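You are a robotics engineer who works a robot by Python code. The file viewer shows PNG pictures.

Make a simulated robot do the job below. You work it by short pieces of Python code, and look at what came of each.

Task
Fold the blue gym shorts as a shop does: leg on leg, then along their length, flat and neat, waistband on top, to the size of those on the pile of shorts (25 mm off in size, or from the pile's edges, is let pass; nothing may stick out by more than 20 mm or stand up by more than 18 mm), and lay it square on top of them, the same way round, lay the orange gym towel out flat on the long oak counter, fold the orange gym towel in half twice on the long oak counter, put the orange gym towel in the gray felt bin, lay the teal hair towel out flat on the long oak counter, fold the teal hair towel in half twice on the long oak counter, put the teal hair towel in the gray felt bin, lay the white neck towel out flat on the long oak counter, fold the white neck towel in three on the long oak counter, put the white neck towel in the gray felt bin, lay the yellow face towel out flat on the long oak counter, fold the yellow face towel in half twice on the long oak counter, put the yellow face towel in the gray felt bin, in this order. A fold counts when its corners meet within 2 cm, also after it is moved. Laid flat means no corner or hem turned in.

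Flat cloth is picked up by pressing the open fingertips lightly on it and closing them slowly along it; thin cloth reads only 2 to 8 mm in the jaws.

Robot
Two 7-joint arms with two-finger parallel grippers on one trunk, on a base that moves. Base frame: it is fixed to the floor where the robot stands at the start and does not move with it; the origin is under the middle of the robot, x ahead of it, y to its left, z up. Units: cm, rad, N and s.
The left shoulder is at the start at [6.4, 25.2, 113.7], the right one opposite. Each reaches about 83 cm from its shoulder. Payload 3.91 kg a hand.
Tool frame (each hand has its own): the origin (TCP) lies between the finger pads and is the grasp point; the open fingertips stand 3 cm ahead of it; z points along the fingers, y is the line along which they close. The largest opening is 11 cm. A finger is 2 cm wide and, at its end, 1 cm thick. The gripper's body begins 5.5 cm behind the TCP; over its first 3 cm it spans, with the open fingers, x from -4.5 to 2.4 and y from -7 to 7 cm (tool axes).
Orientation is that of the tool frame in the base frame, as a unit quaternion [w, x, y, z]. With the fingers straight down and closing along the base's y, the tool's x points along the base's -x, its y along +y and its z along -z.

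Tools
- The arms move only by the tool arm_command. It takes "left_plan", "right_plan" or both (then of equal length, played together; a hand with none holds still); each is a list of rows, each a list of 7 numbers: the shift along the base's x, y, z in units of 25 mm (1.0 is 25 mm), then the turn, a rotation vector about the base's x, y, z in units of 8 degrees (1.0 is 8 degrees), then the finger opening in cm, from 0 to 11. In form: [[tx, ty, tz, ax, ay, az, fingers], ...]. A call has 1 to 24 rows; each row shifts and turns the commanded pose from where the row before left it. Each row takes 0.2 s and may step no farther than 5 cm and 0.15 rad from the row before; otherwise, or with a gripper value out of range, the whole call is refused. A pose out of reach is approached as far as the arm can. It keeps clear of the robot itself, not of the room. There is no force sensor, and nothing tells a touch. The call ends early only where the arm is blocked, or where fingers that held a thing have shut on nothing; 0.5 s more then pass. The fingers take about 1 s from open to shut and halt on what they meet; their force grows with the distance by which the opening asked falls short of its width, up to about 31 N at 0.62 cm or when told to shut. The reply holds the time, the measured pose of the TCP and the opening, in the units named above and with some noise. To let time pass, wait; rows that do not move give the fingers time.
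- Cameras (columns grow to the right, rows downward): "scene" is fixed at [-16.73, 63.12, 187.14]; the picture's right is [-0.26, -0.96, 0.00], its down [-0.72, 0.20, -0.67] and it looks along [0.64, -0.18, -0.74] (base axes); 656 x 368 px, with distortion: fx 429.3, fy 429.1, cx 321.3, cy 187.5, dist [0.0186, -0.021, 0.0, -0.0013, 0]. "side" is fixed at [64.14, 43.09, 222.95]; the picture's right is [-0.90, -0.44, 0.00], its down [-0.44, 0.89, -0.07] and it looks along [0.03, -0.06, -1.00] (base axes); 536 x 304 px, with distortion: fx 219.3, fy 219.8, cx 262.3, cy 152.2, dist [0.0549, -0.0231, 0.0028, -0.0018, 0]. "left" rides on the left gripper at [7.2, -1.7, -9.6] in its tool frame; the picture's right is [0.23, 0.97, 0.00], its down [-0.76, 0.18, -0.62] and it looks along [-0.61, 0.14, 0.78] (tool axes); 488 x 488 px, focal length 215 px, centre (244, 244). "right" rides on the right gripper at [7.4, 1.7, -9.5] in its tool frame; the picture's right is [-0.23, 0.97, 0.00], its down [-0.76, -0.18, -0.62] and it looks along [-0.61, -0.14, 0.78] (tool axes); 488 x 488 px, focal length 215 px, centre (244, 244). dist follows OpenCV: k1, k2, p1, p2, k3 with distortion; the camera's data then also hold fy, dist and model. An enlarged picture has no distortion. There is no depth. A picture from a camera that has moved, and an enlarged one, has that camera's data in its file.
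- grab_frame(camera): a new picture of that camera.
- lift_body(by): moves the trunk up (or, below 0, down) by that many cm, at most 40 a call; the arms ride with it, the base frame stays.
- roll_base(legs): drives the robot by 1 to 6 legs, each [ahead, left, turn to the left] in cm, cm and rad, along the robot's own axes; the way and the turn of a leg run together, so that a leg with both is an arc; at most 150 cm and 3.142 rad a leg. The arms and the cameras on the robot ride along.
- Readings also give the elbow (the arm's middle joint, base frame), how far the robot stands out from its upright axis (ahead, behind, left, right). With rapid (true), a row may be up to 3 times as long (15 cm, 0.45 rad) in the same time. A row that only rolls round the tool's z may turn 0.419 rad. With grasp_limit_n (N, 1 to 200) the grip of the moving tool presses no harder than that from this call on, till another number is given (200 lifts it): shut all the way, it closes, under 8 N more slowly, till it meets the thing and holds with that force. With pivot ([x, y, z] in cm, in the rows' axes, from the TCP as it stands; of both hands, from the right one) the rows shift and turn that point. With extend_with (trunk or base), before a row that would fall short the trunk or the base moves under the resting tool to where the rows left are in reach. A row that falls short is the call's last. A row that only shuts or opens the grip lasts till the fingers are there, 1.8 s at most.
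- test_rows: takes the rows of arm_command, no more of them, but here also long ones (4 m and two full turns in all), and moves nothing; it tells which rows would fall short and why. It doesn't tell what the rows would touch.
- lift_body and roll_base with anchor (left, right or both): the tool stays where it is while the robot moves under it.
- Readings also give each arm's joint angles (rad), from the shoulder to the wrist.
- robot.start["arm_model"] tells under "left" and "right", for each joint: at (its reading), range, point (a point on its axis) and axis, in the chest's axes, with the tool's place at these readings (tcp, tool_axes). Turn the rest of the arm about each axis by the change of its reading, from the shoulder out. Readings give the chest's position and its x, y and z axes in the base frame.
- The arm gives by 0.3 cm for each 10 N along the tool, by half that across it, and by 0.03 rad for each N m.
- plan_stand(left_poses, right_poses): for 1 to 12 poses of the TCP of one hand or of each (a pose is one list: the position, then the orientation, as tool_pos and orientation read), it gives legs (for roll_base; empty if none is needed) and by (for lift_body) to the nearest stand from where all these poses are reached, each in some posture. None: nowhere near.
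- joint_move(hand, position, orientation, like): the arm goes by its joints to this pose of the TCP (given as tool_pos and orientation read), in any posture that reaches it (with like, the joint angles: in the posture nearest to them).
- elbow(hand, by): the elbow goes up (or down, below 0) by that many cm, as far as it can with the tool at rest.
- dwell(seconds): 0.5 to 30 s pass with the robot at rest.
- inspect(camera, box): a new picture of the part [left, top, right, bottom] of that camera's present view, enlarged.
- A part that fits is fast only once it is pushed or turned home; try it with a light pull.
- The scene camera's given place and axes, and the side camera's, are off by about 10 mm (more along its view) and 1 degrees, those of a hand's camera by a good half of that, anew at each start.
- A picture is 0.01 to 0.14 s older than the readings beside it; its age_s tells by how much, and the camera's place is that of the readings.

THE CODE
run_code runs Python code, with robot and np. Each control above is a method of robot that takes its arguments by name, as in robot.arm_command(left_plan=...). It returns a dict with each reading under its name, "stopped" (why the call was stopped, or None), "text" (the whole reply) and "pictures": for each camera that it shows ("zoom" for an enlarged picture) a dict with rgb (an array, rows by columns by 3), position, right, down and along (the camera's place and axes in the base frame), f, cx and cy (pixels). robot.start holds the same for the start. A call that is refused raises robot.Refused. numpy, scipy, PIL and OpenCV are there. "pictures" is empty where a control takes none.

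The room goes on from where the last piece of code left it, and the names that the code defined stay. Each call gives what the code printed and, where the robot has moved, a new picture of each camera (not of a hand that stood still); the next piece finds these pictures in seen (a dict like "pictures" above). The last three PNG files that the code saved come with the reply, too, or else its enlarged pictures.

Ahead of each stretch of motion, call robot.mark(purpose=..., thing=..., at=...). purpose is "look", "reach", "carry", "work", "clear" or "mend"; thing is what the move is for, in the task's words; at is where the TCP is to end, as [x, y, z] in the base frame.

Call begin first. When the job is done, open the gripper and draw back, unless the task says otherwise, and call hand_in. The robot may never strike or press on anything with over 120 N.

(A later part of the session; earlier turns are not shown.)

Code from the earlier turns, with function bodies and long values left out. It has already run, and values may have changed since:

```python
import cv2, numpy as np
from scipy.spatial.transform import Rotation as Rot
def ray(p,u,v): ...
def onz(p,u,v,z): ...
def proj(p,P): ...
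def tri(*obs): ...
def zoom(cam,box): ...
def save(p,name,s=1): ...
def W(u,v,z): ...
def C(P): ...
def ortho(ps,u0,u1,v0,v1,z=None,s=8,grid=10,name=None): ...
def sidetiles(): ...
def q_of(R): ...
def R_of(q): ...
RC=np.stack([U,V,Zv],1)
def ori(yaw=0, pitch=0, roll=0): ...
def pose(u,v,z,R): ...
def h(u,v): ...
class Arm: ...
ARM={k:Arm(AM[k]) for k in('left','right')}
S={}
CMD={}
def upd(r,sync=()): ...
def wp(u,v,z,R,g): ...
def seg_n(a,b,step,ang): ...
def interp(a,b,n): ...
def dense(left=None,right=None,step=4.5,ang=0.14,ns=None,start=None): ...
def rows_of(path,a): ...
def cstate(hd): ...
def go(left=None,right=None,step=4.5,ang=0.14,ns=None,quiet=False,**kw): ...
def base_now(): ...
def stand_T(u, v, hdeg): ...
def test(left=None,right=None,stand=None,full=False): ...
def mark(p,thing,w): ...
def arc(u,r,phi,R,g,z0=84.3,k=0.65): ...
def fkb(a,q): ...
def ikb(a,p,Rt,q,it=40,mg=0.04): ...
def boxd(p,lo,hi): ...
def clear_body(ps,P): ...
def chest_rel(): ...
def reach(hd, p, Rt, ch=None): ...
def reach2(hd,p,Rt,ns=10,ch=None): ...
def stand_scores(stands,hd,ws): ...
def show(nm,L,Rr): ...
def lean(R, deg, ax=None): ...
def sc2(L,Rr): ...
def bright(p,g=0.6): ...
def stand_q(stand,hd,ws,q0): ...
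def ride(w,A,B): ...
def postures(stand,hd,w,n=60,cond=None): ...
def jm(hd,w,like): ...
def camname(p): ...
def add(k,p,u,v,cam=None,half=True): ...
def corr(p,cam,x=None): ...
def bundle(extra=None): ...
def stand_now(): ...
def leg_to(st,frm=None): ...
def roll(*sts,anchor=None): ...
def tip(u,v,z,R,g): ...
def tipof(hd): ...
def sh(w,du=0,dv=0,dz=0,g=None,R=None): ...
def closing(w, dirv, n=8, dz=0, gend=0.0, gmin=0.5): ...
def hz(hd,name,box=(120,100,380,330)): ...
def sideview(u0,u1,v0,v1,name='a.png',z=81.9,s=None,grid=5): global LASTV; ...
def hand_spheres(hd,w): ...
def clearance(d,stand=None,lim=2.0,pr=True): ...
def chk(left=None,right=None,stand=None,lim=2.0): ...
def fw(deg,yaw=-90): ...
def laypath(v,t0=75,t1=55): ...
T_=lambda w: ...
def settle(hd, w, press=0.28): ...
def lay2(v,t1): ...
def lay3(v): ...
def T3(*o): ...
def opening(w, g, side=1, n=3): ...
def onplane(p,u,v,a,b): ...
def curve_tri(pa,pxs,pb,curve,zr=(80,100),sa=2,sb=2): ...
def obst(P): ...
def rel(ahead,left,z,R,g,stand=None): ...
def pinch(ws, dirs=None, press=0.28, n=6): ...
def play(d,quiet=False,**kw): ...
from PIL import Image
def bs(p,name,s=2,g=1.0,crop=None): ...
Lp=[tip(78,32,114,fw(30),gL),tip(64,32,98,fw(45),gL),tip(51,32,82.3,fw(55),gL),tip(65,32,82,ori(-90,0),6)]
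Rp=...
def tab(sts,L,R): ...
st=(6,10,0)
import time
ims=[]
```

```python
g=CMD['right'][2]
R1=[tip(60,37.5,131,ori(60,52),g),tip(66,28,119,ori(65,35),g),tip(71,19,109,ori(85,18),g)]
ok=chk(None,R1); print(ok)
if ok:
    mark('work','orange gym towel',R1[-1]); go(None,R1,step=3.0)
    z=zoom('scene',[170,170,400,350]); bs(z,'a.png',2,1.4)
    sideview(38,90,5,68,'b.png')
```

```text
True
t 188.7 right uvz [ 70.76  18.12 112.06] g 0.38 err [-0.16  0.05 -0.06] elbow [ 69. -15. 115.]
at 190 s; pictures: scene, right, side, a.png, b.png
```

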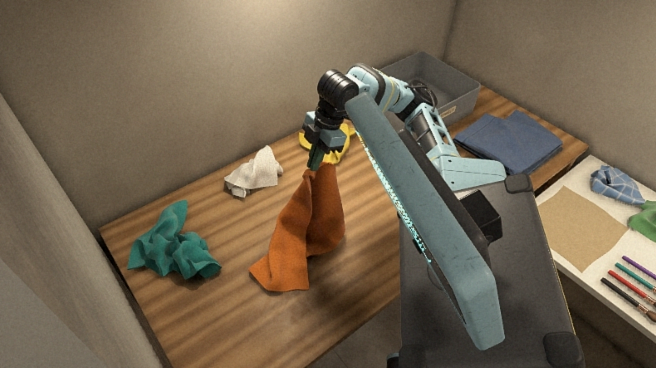

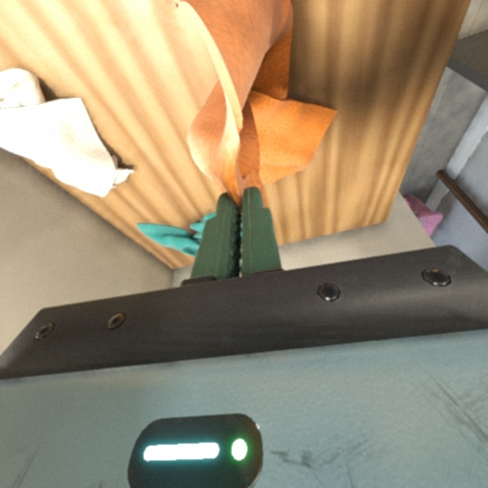

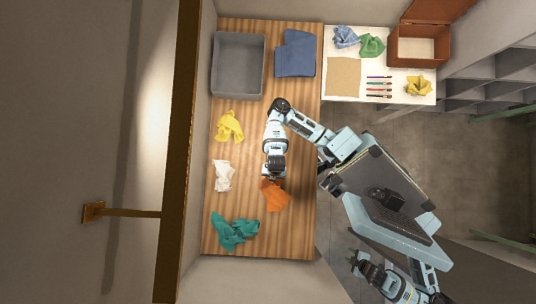

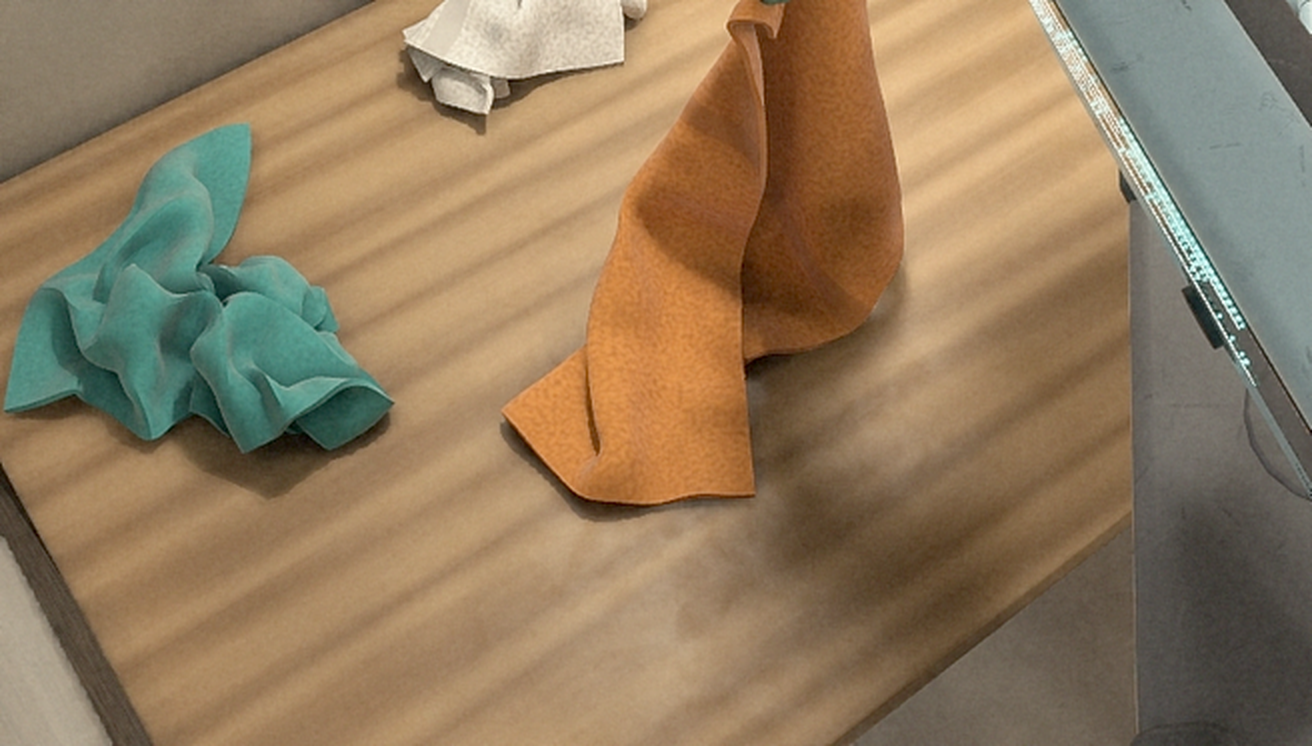

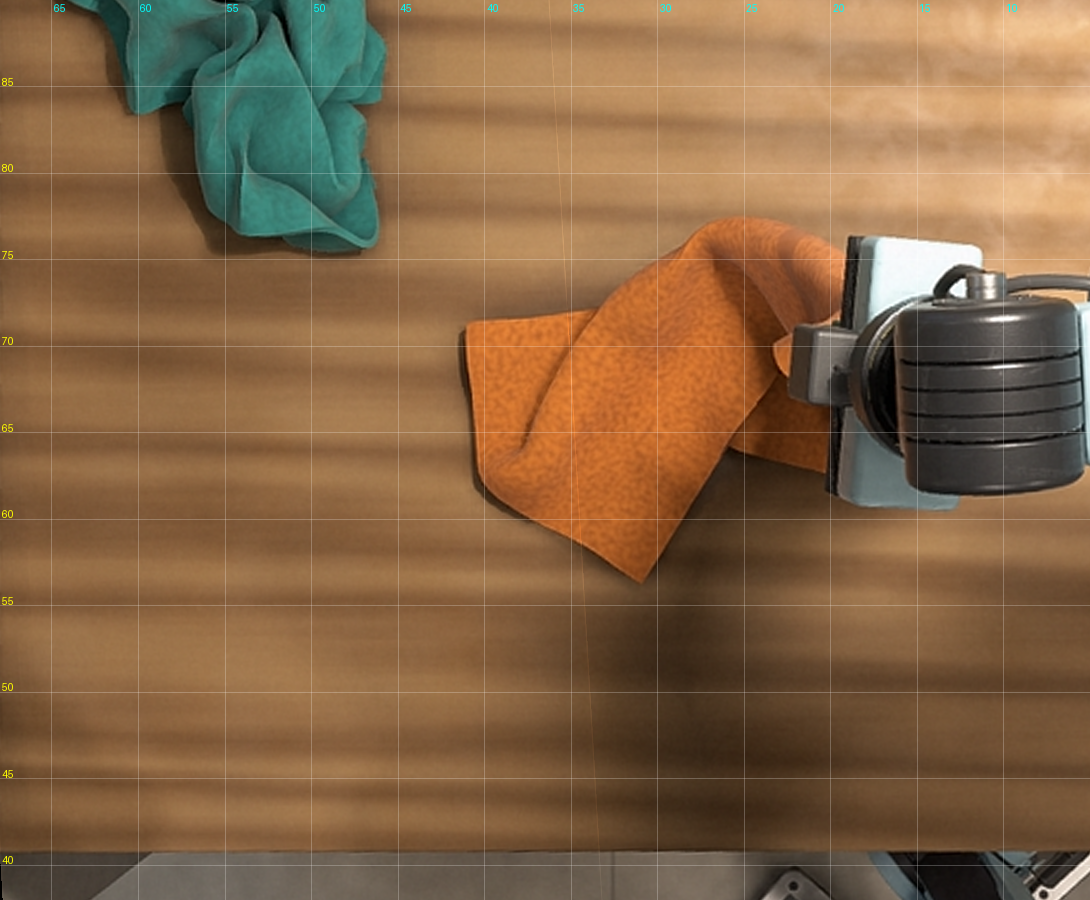

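```python
Dc=np.array([56.3,30.8]); eL=np.array([0.85,-0.53]); eS=np.array([0.53,0.85])
pc_=Dc+eL*3.6+eS*1.6; print(pc_)
Lp=[tip(*pc_,82,ori(58,0),4.5),tip(60,34,114,ori(10,10),.4),tip(78,33,114,ori(0,20),.4),tip(52,33,82.3,ori(0,0),.4),tip(65,34,82,ori(-90,0),6)]
Rp=[CMD['right'],tip(60,-9,114,ori(180,-10),.4),tip(78,-9,114,ori(180,-20),.4),tip(53,-9,82.3,ori(180,0),.4),tip(65,-10,82,ori(90,0),6)]
tab([(10,12,0),(12,12,0),(14,12,0),(12,15,0),(12,12,5)],Lp,Rp)
A=stand_now()
for f in (0.25,.5,.75,1):
    st=tuple(np.array(A)+f*(np.array((12,13,0))-np.array(A)))
    print(np.round(st,1),stand_scores([st],'right',[CMD['right']]).round(0), C(ride(CMD['left'],A,st)[0]).round(0), clearance({'left':[ride(CMD['left'],A,st)]},st,lim=6,pr=False))
```

```text
[60.208 30.252]
(10, 12, 0) L [15.0, 7.0, 10.0, 17.0, 15.0] R [3.0, 7.0, 10.0, 16.0, 15.0]
(12, 12, 0) L [15.0, 5.0, 11.0, 16.0, 15.0] R [4.0, 5.0, 11.0, 17.0, 15.0]
(14, 12, 0) L [15.0, 3.0, 12.0, 17.0, 16.0] R [5.0, 3.0, 11.0, 15.0, 15.0]
(12, 15, 0) L [14.0, 5.0, 10.0, 16.0, 13.0] R [5.0, 5.0, 11.0, 13.0, 16.0]
(12, 12, 5) L [14.0, 6.0, 9.0, 16.0, 13.0] R [6.0, 4.0, 13.0, 16.0, 17.0]
[16.2 14.3 34.4] [12.] [ 34.  54. 103.] {('left', 'lwall'): (5.6, 'forearm', 0)}
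[14.8 13.8 23. ] [13.] [ 40.  49. 103.] {('left', 'lwall'): (3.4, 'forearm', 0)}
[13.4 13.4 11.5] [10.] [ 45.  43. 103.] {('left', 'lwall'): (-1.8, 'elbow', 0)}
[12. 13.  0.] [4.] [ 49.  35. 103.] {('left', 'lwall'): (-4.1, 'elbow', 0)}
at 190 s; pictures: none, as the robot has not moved
```

```python
Lp=[tip(*pc_,82,ori(58,0),4.5),tip(62,30,114,ori(10,10),.4),tip(78,29,114,ori(0,20),.4),tip(52,29,82.3,ori(0,0),.4),tip(65,30,82,ori(-90,0),6)]
Rp=[CMD['right'],tip(62,-13,114,ori(180,-10),.4),tip(78,-13,114,ori(180,-20),.4),tip(53,-13,82.3,ori(180,0),.4),tip(65,-14,82,ori(90,0),6)]
tab([(13,5,8),(13,3,8),(13,3,10),(12,6,5),(14,6,5)],Lp,Rp)
def elb(hd,path,stand=None):
    pc=np.array(S['chest position']);Rc=np.array(S['chest axes']).T
    if stand:
        o=ride([pc,Rc,0],stand_now(),stand);pc,Rc=o[0],o[1]
    q=np.array(S[hd+'_joint angles']);out=[]
    for w in path:
        q,ep,er,ps=ARM[hd].ik((w[0]-pc)@Rc,Rc.T@w[1],q,it=25)
        out.append(C(Rc@ps[3]+pc).round(0).tolist())
    return out
A=stand_now()
B=(13,4,8)
Lpre=tip(58,30,97,ori(50,0),4.5)
w0=ride(Lpre,B,A); print(C(w0[0]))
print(test([w0],None), elb('left',dense([w0])['left'])[-1])
for f in (0,0.25,.5,.75,1):
    st=tuple(np.array(A)+f*(np.array(B)-np.array(A)))
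    w=ride(w0,A,st)
    print(np.round(st,1),stand_scores([st],'right',[CMD['right']]).round(0), C(w[0]).round(0), elb('left',[w],st), clearance({'left':[w]},st,lim=6,pr=False))
```

```text
(13, 5, 8) L [15.0, 7.0, 9.0, 15.0, 13.0] R [5.0, 4.0, 13.0, 17.0, 17.0]
(13, 3, 8) L [15.0, 8.0, 9.0, 17.0, 14.0] R [4.0, 4.0, 13.0, 14.0, 15.0]
(13, 3, 10) L [14.0, 8.0, 8.0, 15.0, 13.0] R [4.0, 3.0, 14.0, 16.0, 17.0]
(12, 6, 5) L [12.0, 8.0, 9.0, 15.0, 14.0] R [3.0, 5.0, 12.0, 17.0, 15.0]
(14, 6, 5) L [15.0, 6.0, 10.0, 16.0, 15.0] R [4.0, 4.0, 13.0, 17.0, 16.0]
[ 37.14736861  62.82902021 100.        ]
every row is in reach [7.0, 70.0, 120.0]
[17.6 14.7 45.9] [14.] [ 37.  63. 100.] [[7.0, 70.0, 117.0]] {('left', 'lwall'): (-0.4, 'forearm', 0)}
[16.5 12.  36.4] [11.] [ 44.  56. 100.] [[15.0, 68.0, 117.0]] {('left', 'lwall'): (1.7, 'forearm', 0)}
[15.3  9.3 27. ] [13.] [ 49.  49. 100.] [[24.0, 65.0, 117.0]] {('left', 'lwall'): (2.4, 'elbow', 0)}
[14.2  6.7 17.5] [10.] [ 54.  40. 100.] [[31.0, 60.0, 117.0]] {('left', 'lwall'): (1.9, 'elbow', 0)}
[13.  4.  8.] [4.] [ 58.  30. 100.] [[39.0, 54.0, 117.0]] {}
at 190 s; pictures: scene, side
```

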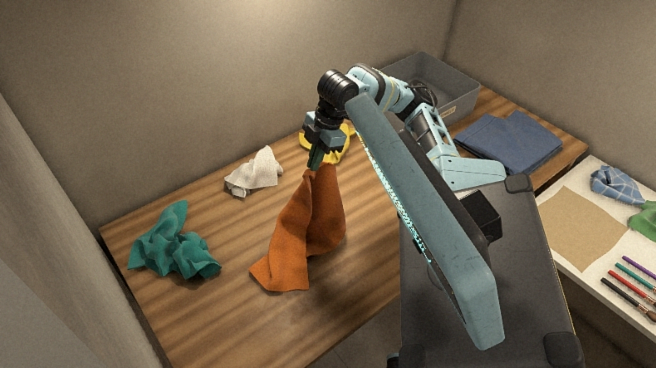

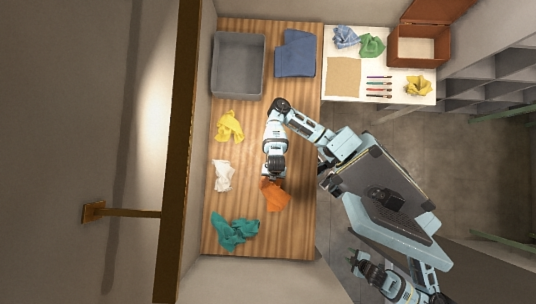

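```python
B=(13,3,9)
for (a,l) in ((44,15),(46,16),(42,12)):
  w0=rel(a,l,97,ori(30,0),4.5)
  print((a,l),clearance(dense([w0]),None,lim=6,pr=False))
  for f in (0.25,.5,.75,1):
    st=tuple(np.array(A)+f*(np.array(B)-np.array(A)))
    w=ride(w0,A,st)
    print('  ',np.round(st,1), C(w[0]).round(0), elb('left',[w],st), clearance({'left':[w]},st,lim=6,pr=False))
```

```text
(44, 15) {('left', 'lwall'): (2.2, 'forearm', 11)}
   [16.5 11.8 36.7] [ 43.  50. 100.] [[17.0, 68.0, 117.0]] {('left', 'lwall'): (4.3, 'forearm', 0)}
   [15.3  8.8 27.4] [ 47.  42. 100.] [[25.0, 64.0, 117.0]] {('left', 'lwall'): (1.8, 'elbow', 0)}
   [14.2  5.9 18.2] [ 51.  34. 100.] [[33.0, 59.0, 117.0]] {('left', 'lwall'): (3.8, 'elbow', 0)}
   [13.  3.  9.] [ 54.  25. 100.] [[40.0, 52.0, 117.0]] {}
(46, 16) {('left', 'lwall'): (0.8, 'forearm', 11)}
   [16.5 11.8 36.7] [ 44.  52. 100.] [[17.0, 68.0, 117.0]] {('left', 'lwall'): (3.4, 'forearm', 0)}
   [15.3  8.8 27.4] [ 49.  44. 100.] [[25.0, 64.0, 117.0]] {('left', 'lwall'): (1.9, 'elbow', 0)}
   [14.2  5.9 18.2] [ 53.  36. 100.] [[33.0, 59.0, 117.0]] {('left', 'lwall'): (3.6, 'elbow', 0)}
   [13.  3.  9.] [ 56.  26. 100.] [[40.0, 52.0, 117.0]] {}
(42, 12) {('left', 'lwall'): (4.1, 'forearm', 11)}
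   [16.5 11.8 36.7] [ 43.  46. 100.] [[20.0, 67.0, 118.0]] {('left', 'lwall'): (5.6, 'elbow', 0)}
   [15.3  8.8 27.4] [ 47.  39. 100.] [[27.0, 62.0, 118.0]] {('left', 'lwall'): (1.3, 'elbow', 0)}
   [14.2  5.9 18.2] [ 50.  30. 100.] [[35.0, 57.0, 118.0]] {('left', 'lwall'): (5.3, 'elbow', 0)}
   [13.  3.  9.] [ 53.  21. 100.] [[41.0, 50.0, 118.0]] {}
at 190 s; pictures: none, as the robot has not moved
```

```python
M=(14.5,6.5,32); B=(12.5,3,9)
w0=rel(43,15,97,ori(30,0),4.5)
mn=9
for P,Q in ((A,M),(M,B)):
  for f in (.25,.5,.75,1):
    st=tuple(np.array(P)+f*(np.array(Q)-np.array(P))); w=ride(w0,A,st)
    c=clearance({'left':[w]},st,lim=9,pr=False); print(np.round(st,1),c,stand_scores([st],'right',[CMD['right']]).round(0))
if chk([w0],None):
    mark('reach','orange gym towel',tip(*pc_,82,ori(58,0),4.5)); go([w0],None)
    print(S['left_elbow'],S['stands out'])
    if C(S['left_elbow'])[1]<72: roll(M,B,anchor='right')
```

```text
[16.8 12.6 42.4] {('left', 'lwall'): (4.5, 'forearm', 0)} [12.]
[16.1 10.6 39. ] {('left', 'lwall'): (6.7, 'forearm', 0)} [12.]
[15.3  8.5 35.5] {('left', 'lwall'): (7.9, 'forearm', 0)} [12.]
[14.5  6.5 32. ] {('left', 'lwall'): (7.3, 'elbow', 0)} [13.]
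[14.   5.6 26.2] {('left', 'lwall'): (4.5, 'elbow', 0)} [13.]
[13.5  4.8 20.5] {('left', 'lwall'): (4.3, 'elbow', 0)} [10.]
[13.   3.9 14.8] {('left', 'lwall'): (6.8, 'elbow', 0)} [7.]
[12.5  3.   9. ] {} [4.]
t 193.1 left uvz [ 36.65  56.01 100.01] g 4.55 err [-0.11  0.03  0.01] elbow [  9.  70. 115.]
[-18.47, 68.31, 115.49] [47.0, 29.0, 51.0, 65.0]
t 199.4 None stand (np.float64(12.97), np.float64(3.35), np.float64(8.77)) chest [ 17.4   3.9 114.5]
left uvz [52.43 24.93 99.99] g 4.55 err [0. 0. 0.] elbow [ 39.  52. 116.]
right uvz [ 70.72  18.3  112.15] g 0.38 err [0. 0. 0.] elbow [ 55. -12. 120.]
at 199 s; pictures: scene, left, side
```

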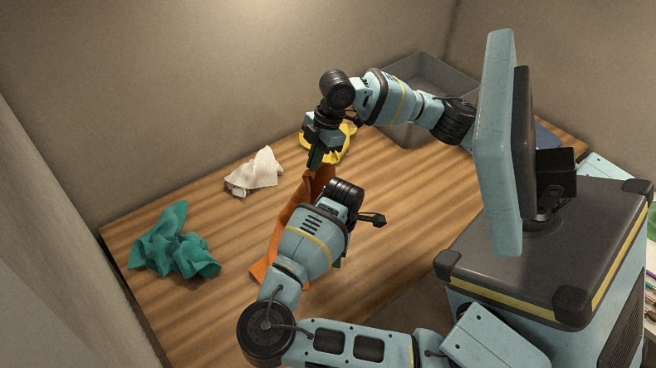

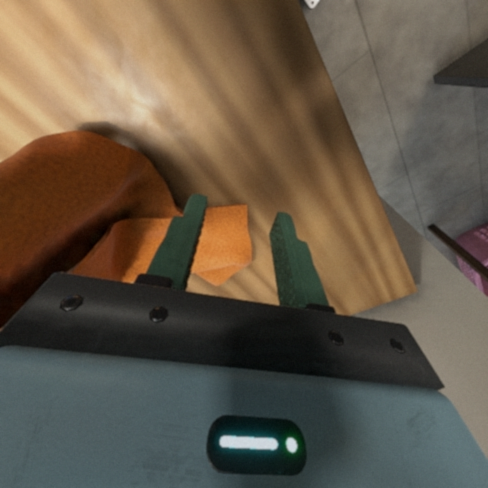

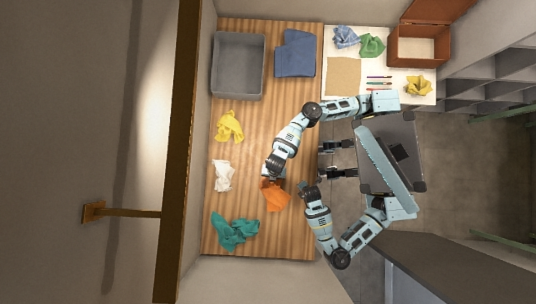

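```python
zl=hz('left','a.png',(150,150,330,310))
```

```text
at 200 s; pictures: a.png
```

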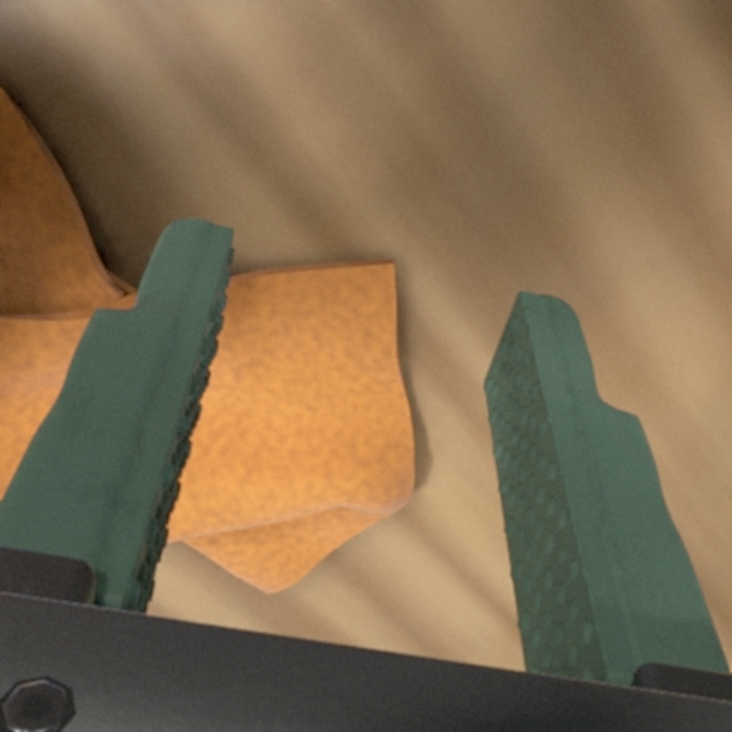

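```python
def hp(p,x,y,z=82.1,s=1.5): return C(onz(p,(x+.5)/s-.5,(y+.5)/s-.5,z))[:2]
Dh=hp(zl,394,263); a=hp(zl,240,275); b=hp(zl,398,350); print(Dh,a,b,np.degrees(np.arctan2(*(a-Dh)[::-1])),np.degrees(np.arctan2(*(b-Dh)[::-1])))
```

```text
[56.58231999 30.78446162] [61.15695126 27.81765381] [58.67411704 33.76606925] -32.9648143944879 54.94777349771347
at 200 s; pictures: none, as the robot has not moved
```

```python
Dc=np.array([56.5,30.8]); an=np.radians(-33); eL=np.array([np.cos(an),np.sin(an)]); eS=np.array([-eL[1],eL[0]])
pc_=Dc+eL*3.6+eS*1.5; Rg=ori(57,0)
L1=[tip(*(pc_-eS*1.0),86,Rg,4.5),tip(*pc_,83.2,Rg,4.5),tip(*pc_,81.75,Rg,4.5)]
if chk(L1,None):
    mark('reach','orange gym towel',L1[-1]); go(L1,None,step=[4.5,3,1.0])
    zl=hz('left','a.png',(120,120,370,320))
```

```text
t 202.4 left uvz [60.44 30.12 84.96] g 4.50 err [0.11 0.02 0.21] elbow [ 39.  52. 108.]
at 203 s; pictures: scene, left, side, a.png
```

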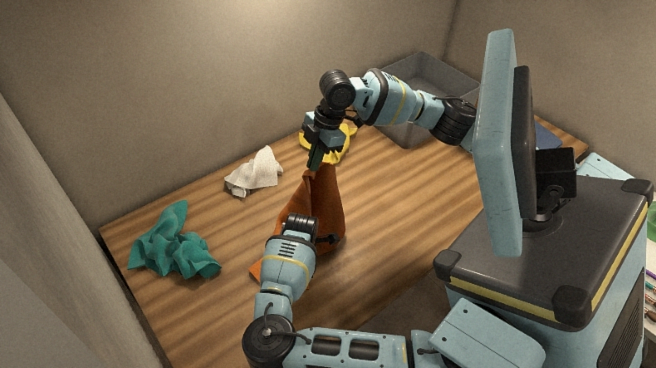

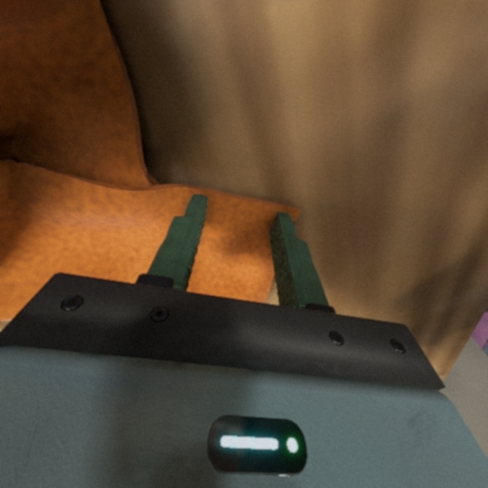

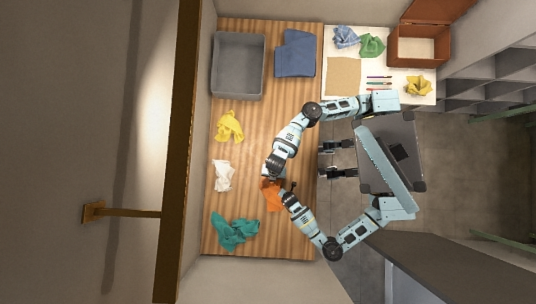

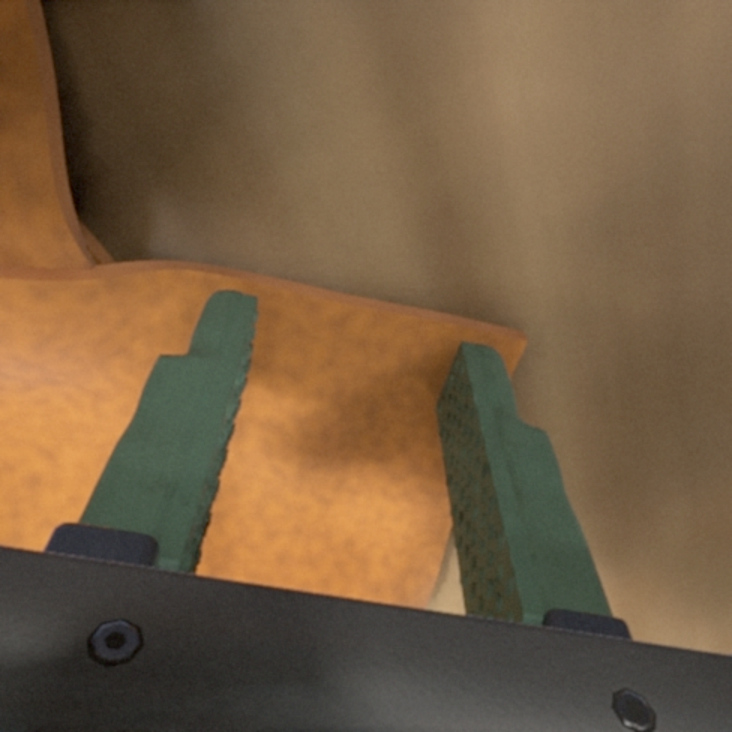

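```python
pinch({'left':CMD['left']})
zl=hz('left','a.png',(120,120,370,320))
```

```text
t 210.1 left uvz [60.43 30.07 84.92] g 0.71 err [ 0.1  -0.03  0.24] elbow [ 39.  52. 108.] tip [60.45 30.07 81.92]
at 210 s; pictures: scene, left, side, a.png
```

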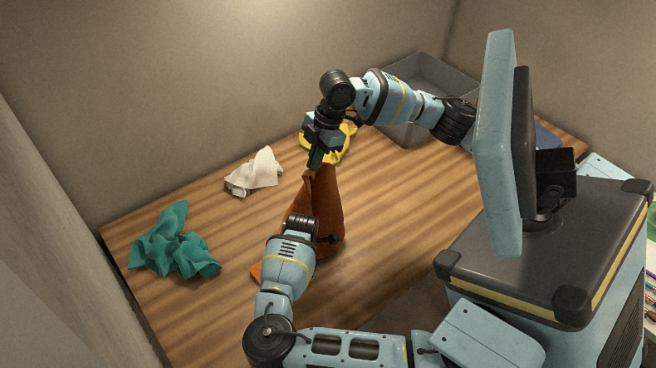

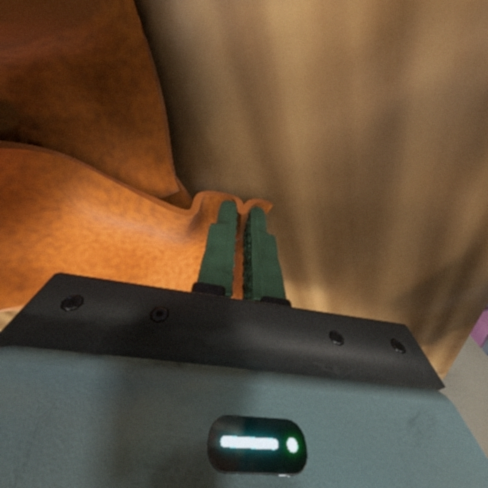

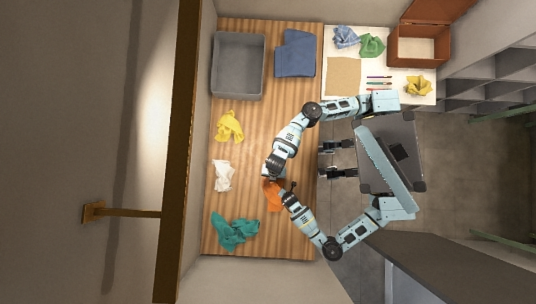

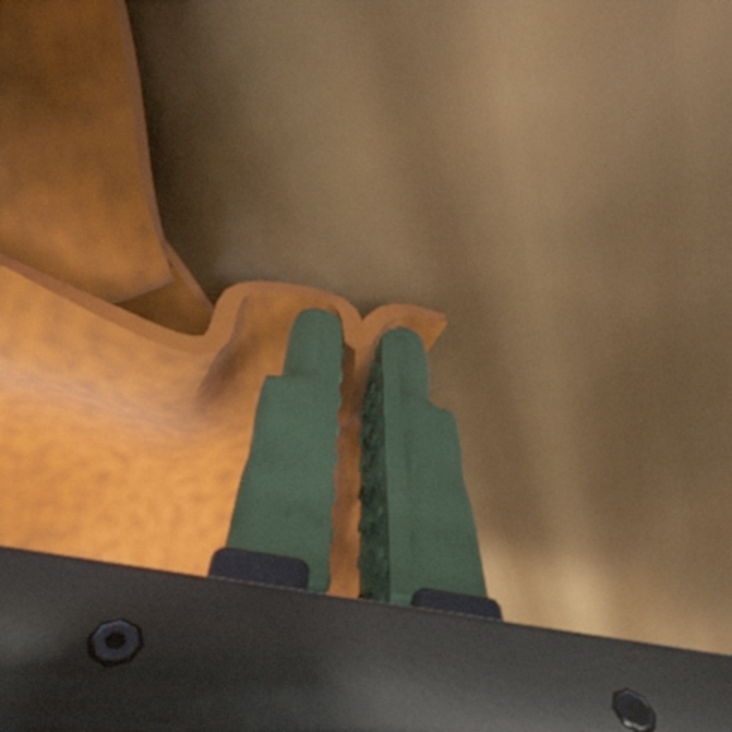

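```python
L1=[tip(60.5,30,90,ori(50,0),0),tip(62,29,103,ori(25,5),0),tip(69,27,115,ori(0,15),0)]
R1=[tip(70,12,110,ori(105,10),0),tip(70,0,112,ori(145,0),0),tip(70,-9,115,ori(180,-15),0)]
print([round(float(np.linalg.norm(a[0]-b[0])),1) for a,b in zip(L1,R1)])
if chk(L1,R1):
    mark('work','orange gym towel',L1[-1]); go(L1,R1,step=3.5)
    z=zoom('scene',[200,100,480,300]); bs(z,'a.png',2,1.4)
```

```text
[29.0, 31.3, 36.0]
t 213.9 left uvz [ 68.25  26.94 118.07] g 0.43 err [ 0.03 -0.06 -0.05] elbow [ 42.  46. 124.]
t 213.9 right uvz [ 69.18  -8.99 118.14] g 0.37 err [-0.04  0.01  0.02] elbow [ 51. -35. 126.]
at 214 s; pictures: scene, right, left, side, a.png
```

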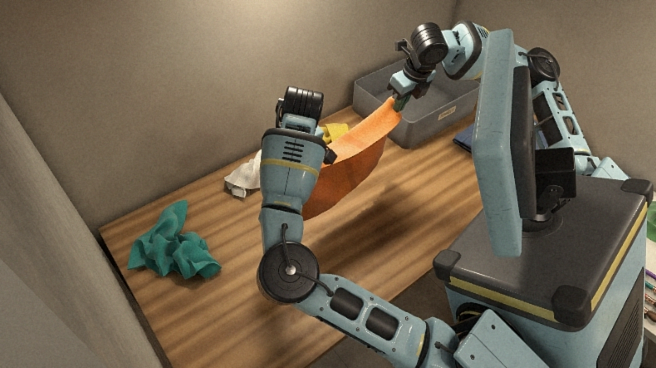

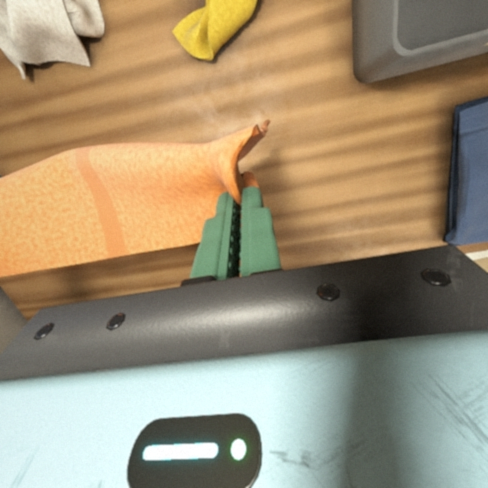

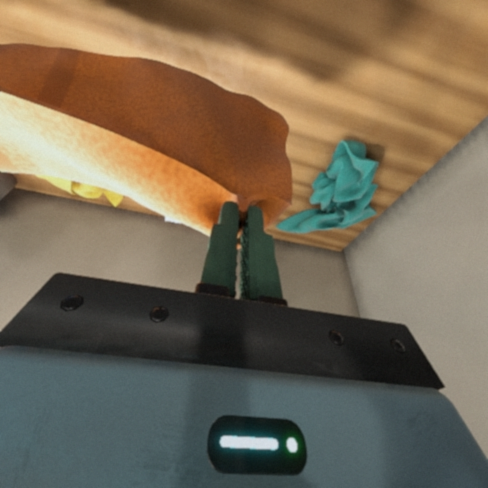

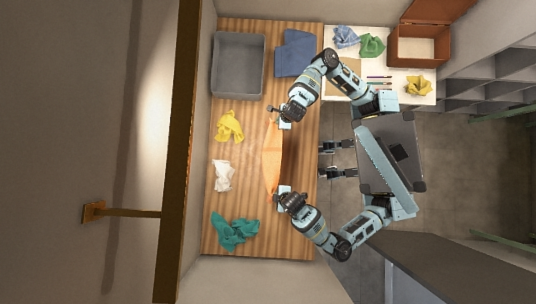

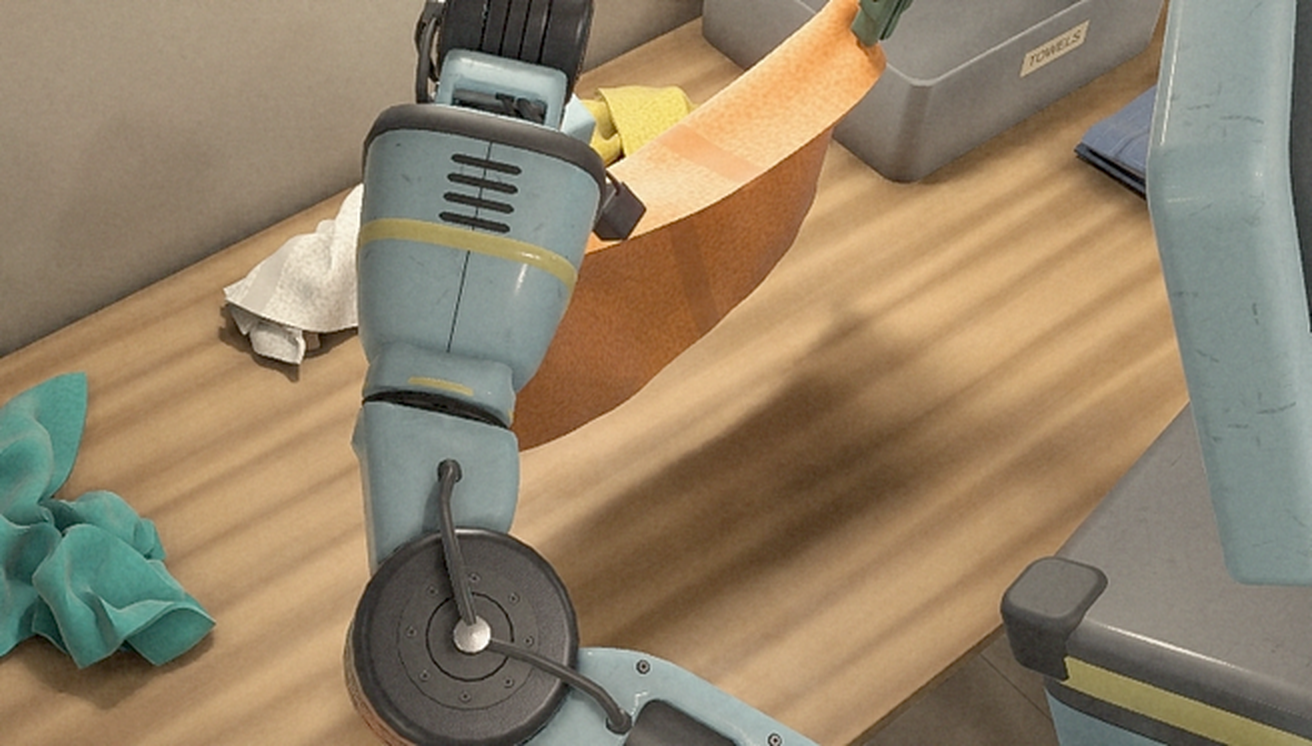

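```python
zs=zoom('scene',[200,100,480,300]); 
sideview(55,95,-22,40,'a.png',z=105)
pl=robot.grab_frame(camera='left')['pictures']['left']; bs(pl,'b.png',2,1.2,crop=(0,0,488,260))
pr=robot.grab_frame(camera='right')['pictures']['right']; bs(pr,'c.png',2,1.0,crop=(0,60,488,320))
def onu(p,x,y,u,s=2,cam=None):
    q=corr(p,cam) if cam else p
    o,d=ray(q,(x+.5)/s-.5,(y+.5)/s-.5); o=C(o);d=np.array(d)@RC; return (o+d*(u-o[0])/d[0]).round(1)
for xy in ((600,412),(720,325),(800,240)): print('bottom',onu(z,*xy,76,cam='scene'))
for xy in ((600,250),(720,200),(830,125)): print('top',onu(z,*xy,68,cam='scene'))
```

```text
bottom [76.   9.7 80.3]
bottom [76.  -3.6 82.3]
bottom [ 76.  -12.4  87.4]
top [ 68.   16.6 110.3]
top [ 68.    5.8 108.7]
top [ 68.   -4.6 110.1]
at 216 s; pictures: a.png, b.png, c.png
```

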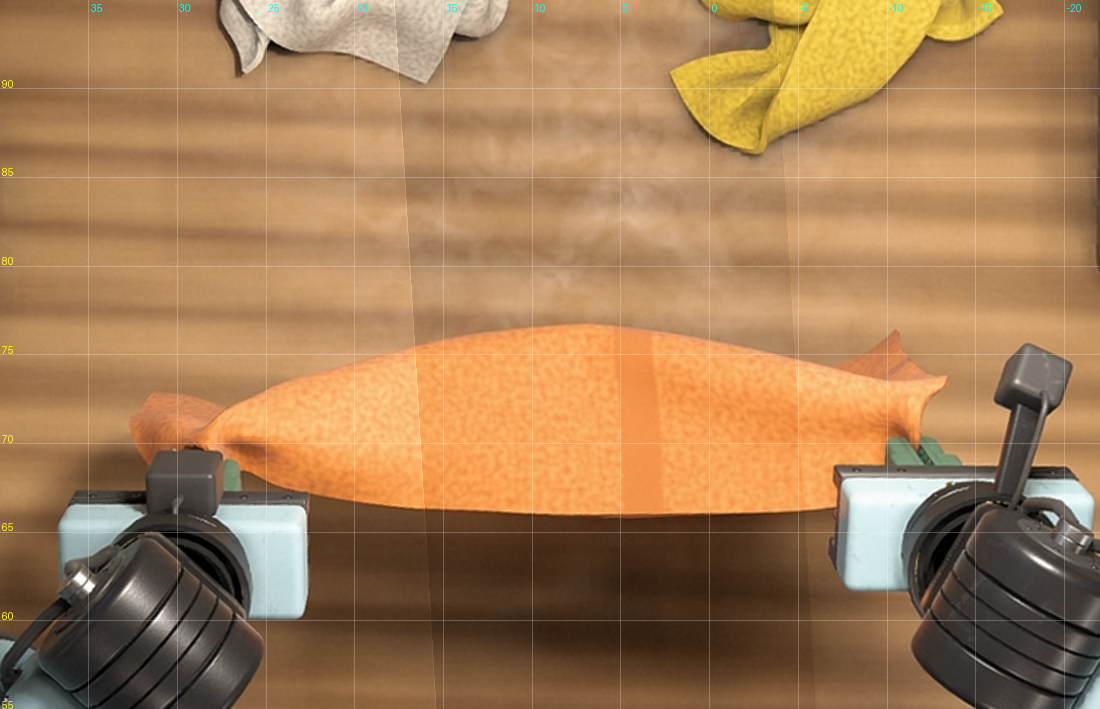

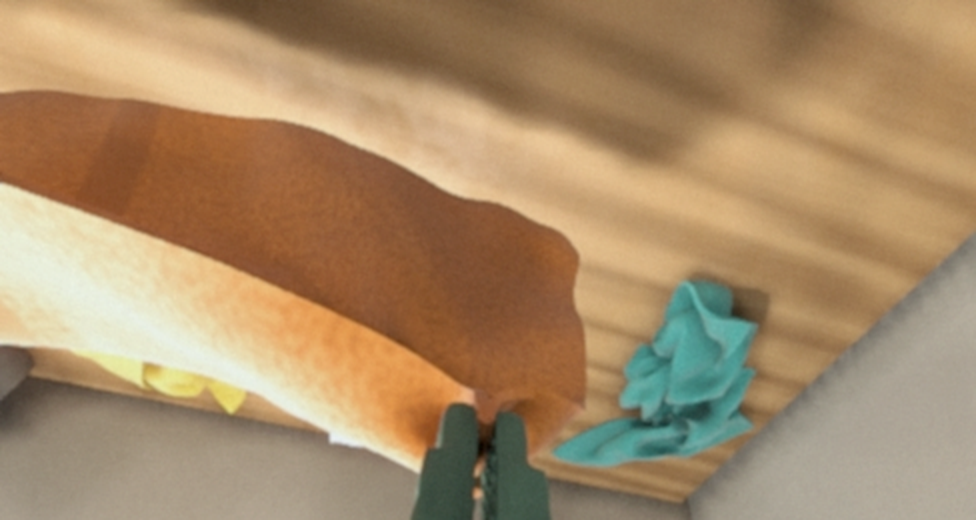

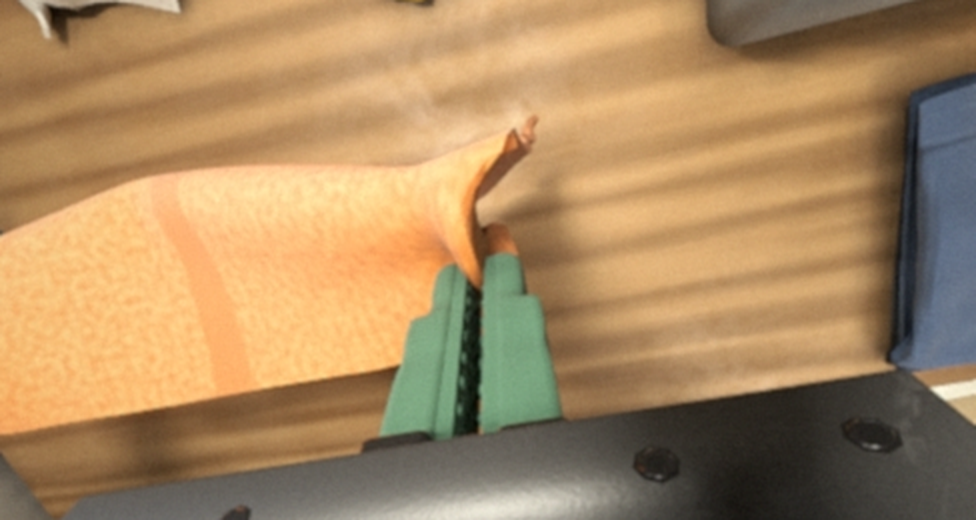

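```python
vl,vr=27.8,-9.8
L1=[tip(78,vl,113.5,ori(0,20),0),tip(74,vl,108,ori(0,20),0),tip(54,vl,89,ori(0,12),0),tip(49,vl,85.5,ori(0,5),0)]
R1=[tip(79,vr,113.5,ori(180,-20),0),tip(75.5,vr,108,ori(180,-20),0),tip(55.5,vr,89,ori(180,-12),0),tip(50.5,vr,85.5,ori(180,-5),0)]
if chk(L1,R1):
    mark('work','orange gym towel',L1[-1]); go(L1,R1,step=2.5)
    sideview(40,90,-25,42,'a.png')
    zl=hz('left','b.png',(100,100,400,330)); zr=hz('right','c.png',(100,60,400,330))
```

```text
t 221.3 left uvz [48.81 27.71 88.58] g 0.43 err [ 0.07 -0.09  0.02] elbow [ 35.  56. 110.]
t 221.3 right uvz [50.21 -9.82 88.54] g 0.37 err [-0.03 -0.02 -0.02] elbow [ 50. -40. 113.]
at 221 s; pictures: scene, right, left, side, a.png, b.png, c.png
```

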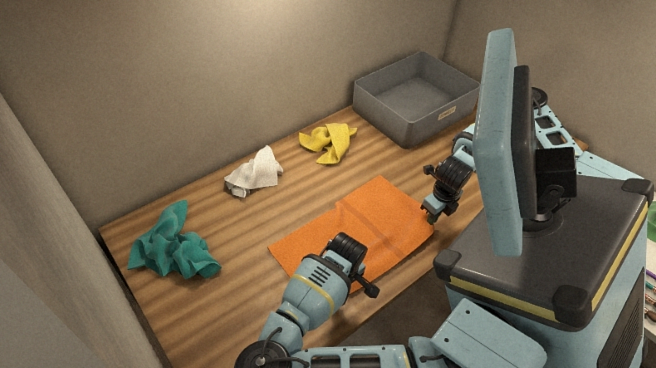

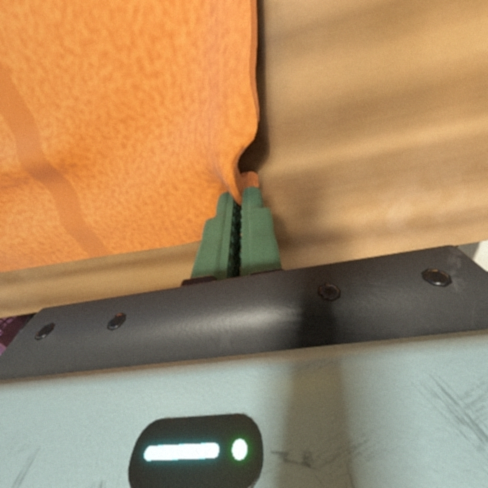

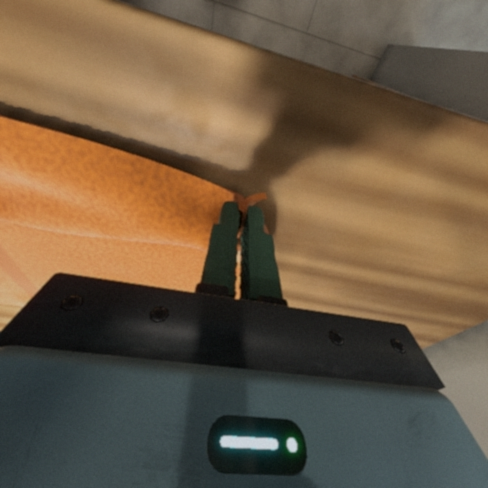

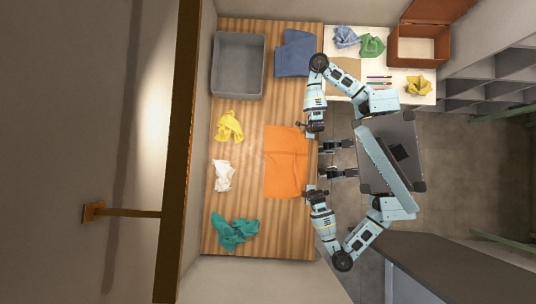

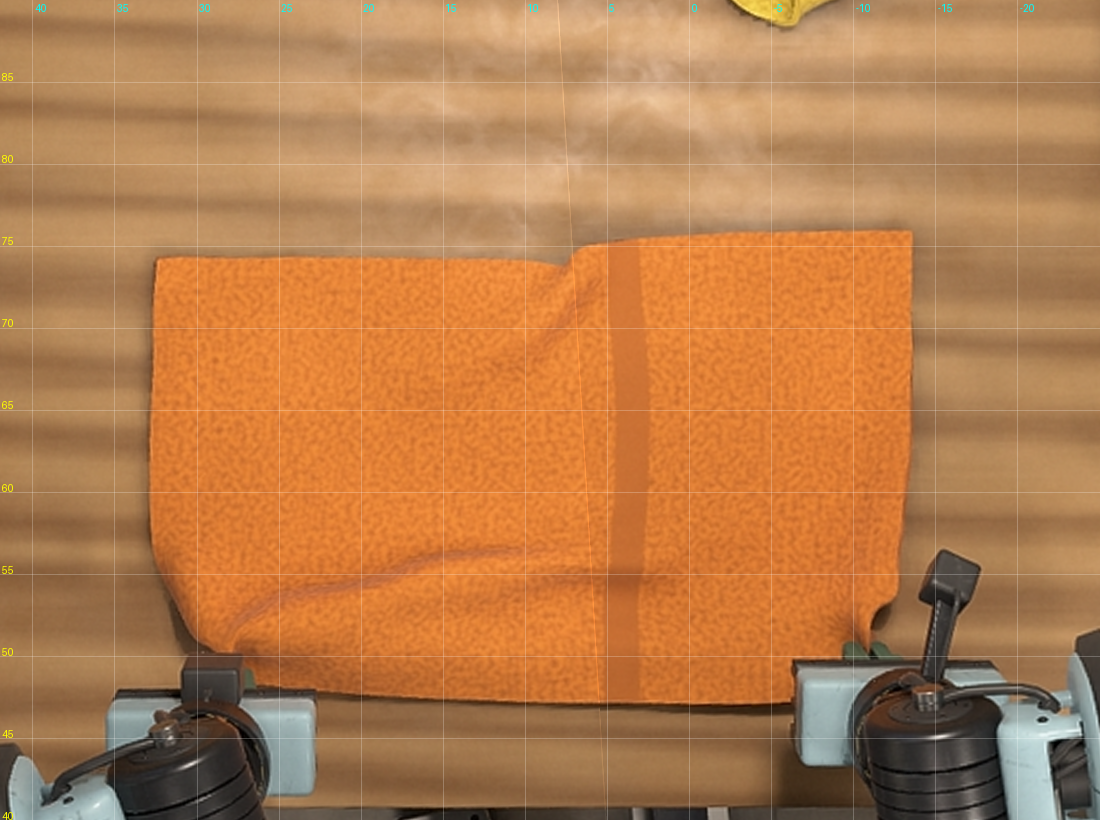

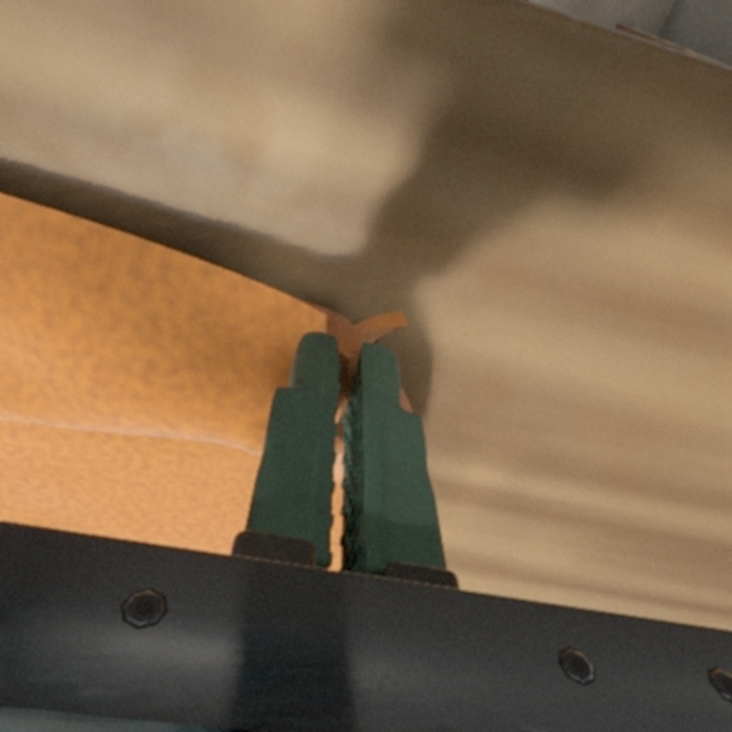

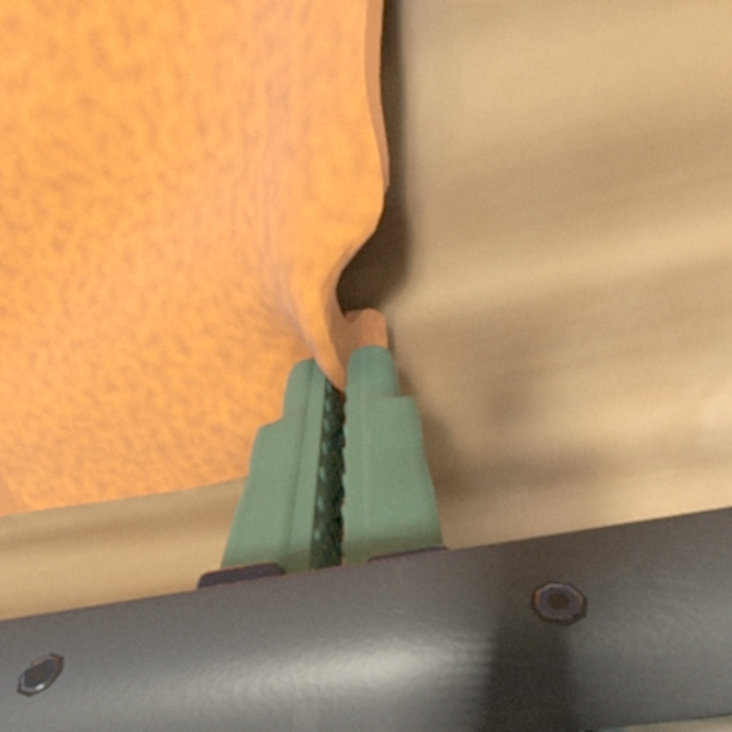

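```python
L1=[tip(47.5,28.2,83,ori(0,0),0),tip(47.3,28.3,81.75,ori(0,0),0)]
R1=[tip(49.8,-10.0,83,ori(180,0),0),tip(49.8,-10.1,81.75,ori(180,0),0)]
if chk(L1,R1):
    go(L1,R1,step=1.5)
    zl=hz('left','b.png',(100,100,400,330)); zr=hz('right','c.png',(100,60,400,330))
```

```text
t 222.4 left uvz [47.44 28.2  85.06] g 0.43 err [ 0.14 -0.1   0.31] elbow [ 35.  56. 109.]
t 222.4 right uvz [ 49.76 -10.12  85.25] g 0.37 err [-0.04 -0.02  0.5 ] elbow [ 50. -40. 111.]
at 222 s; pictures: scene, right, left, side, b.png, c.png
```

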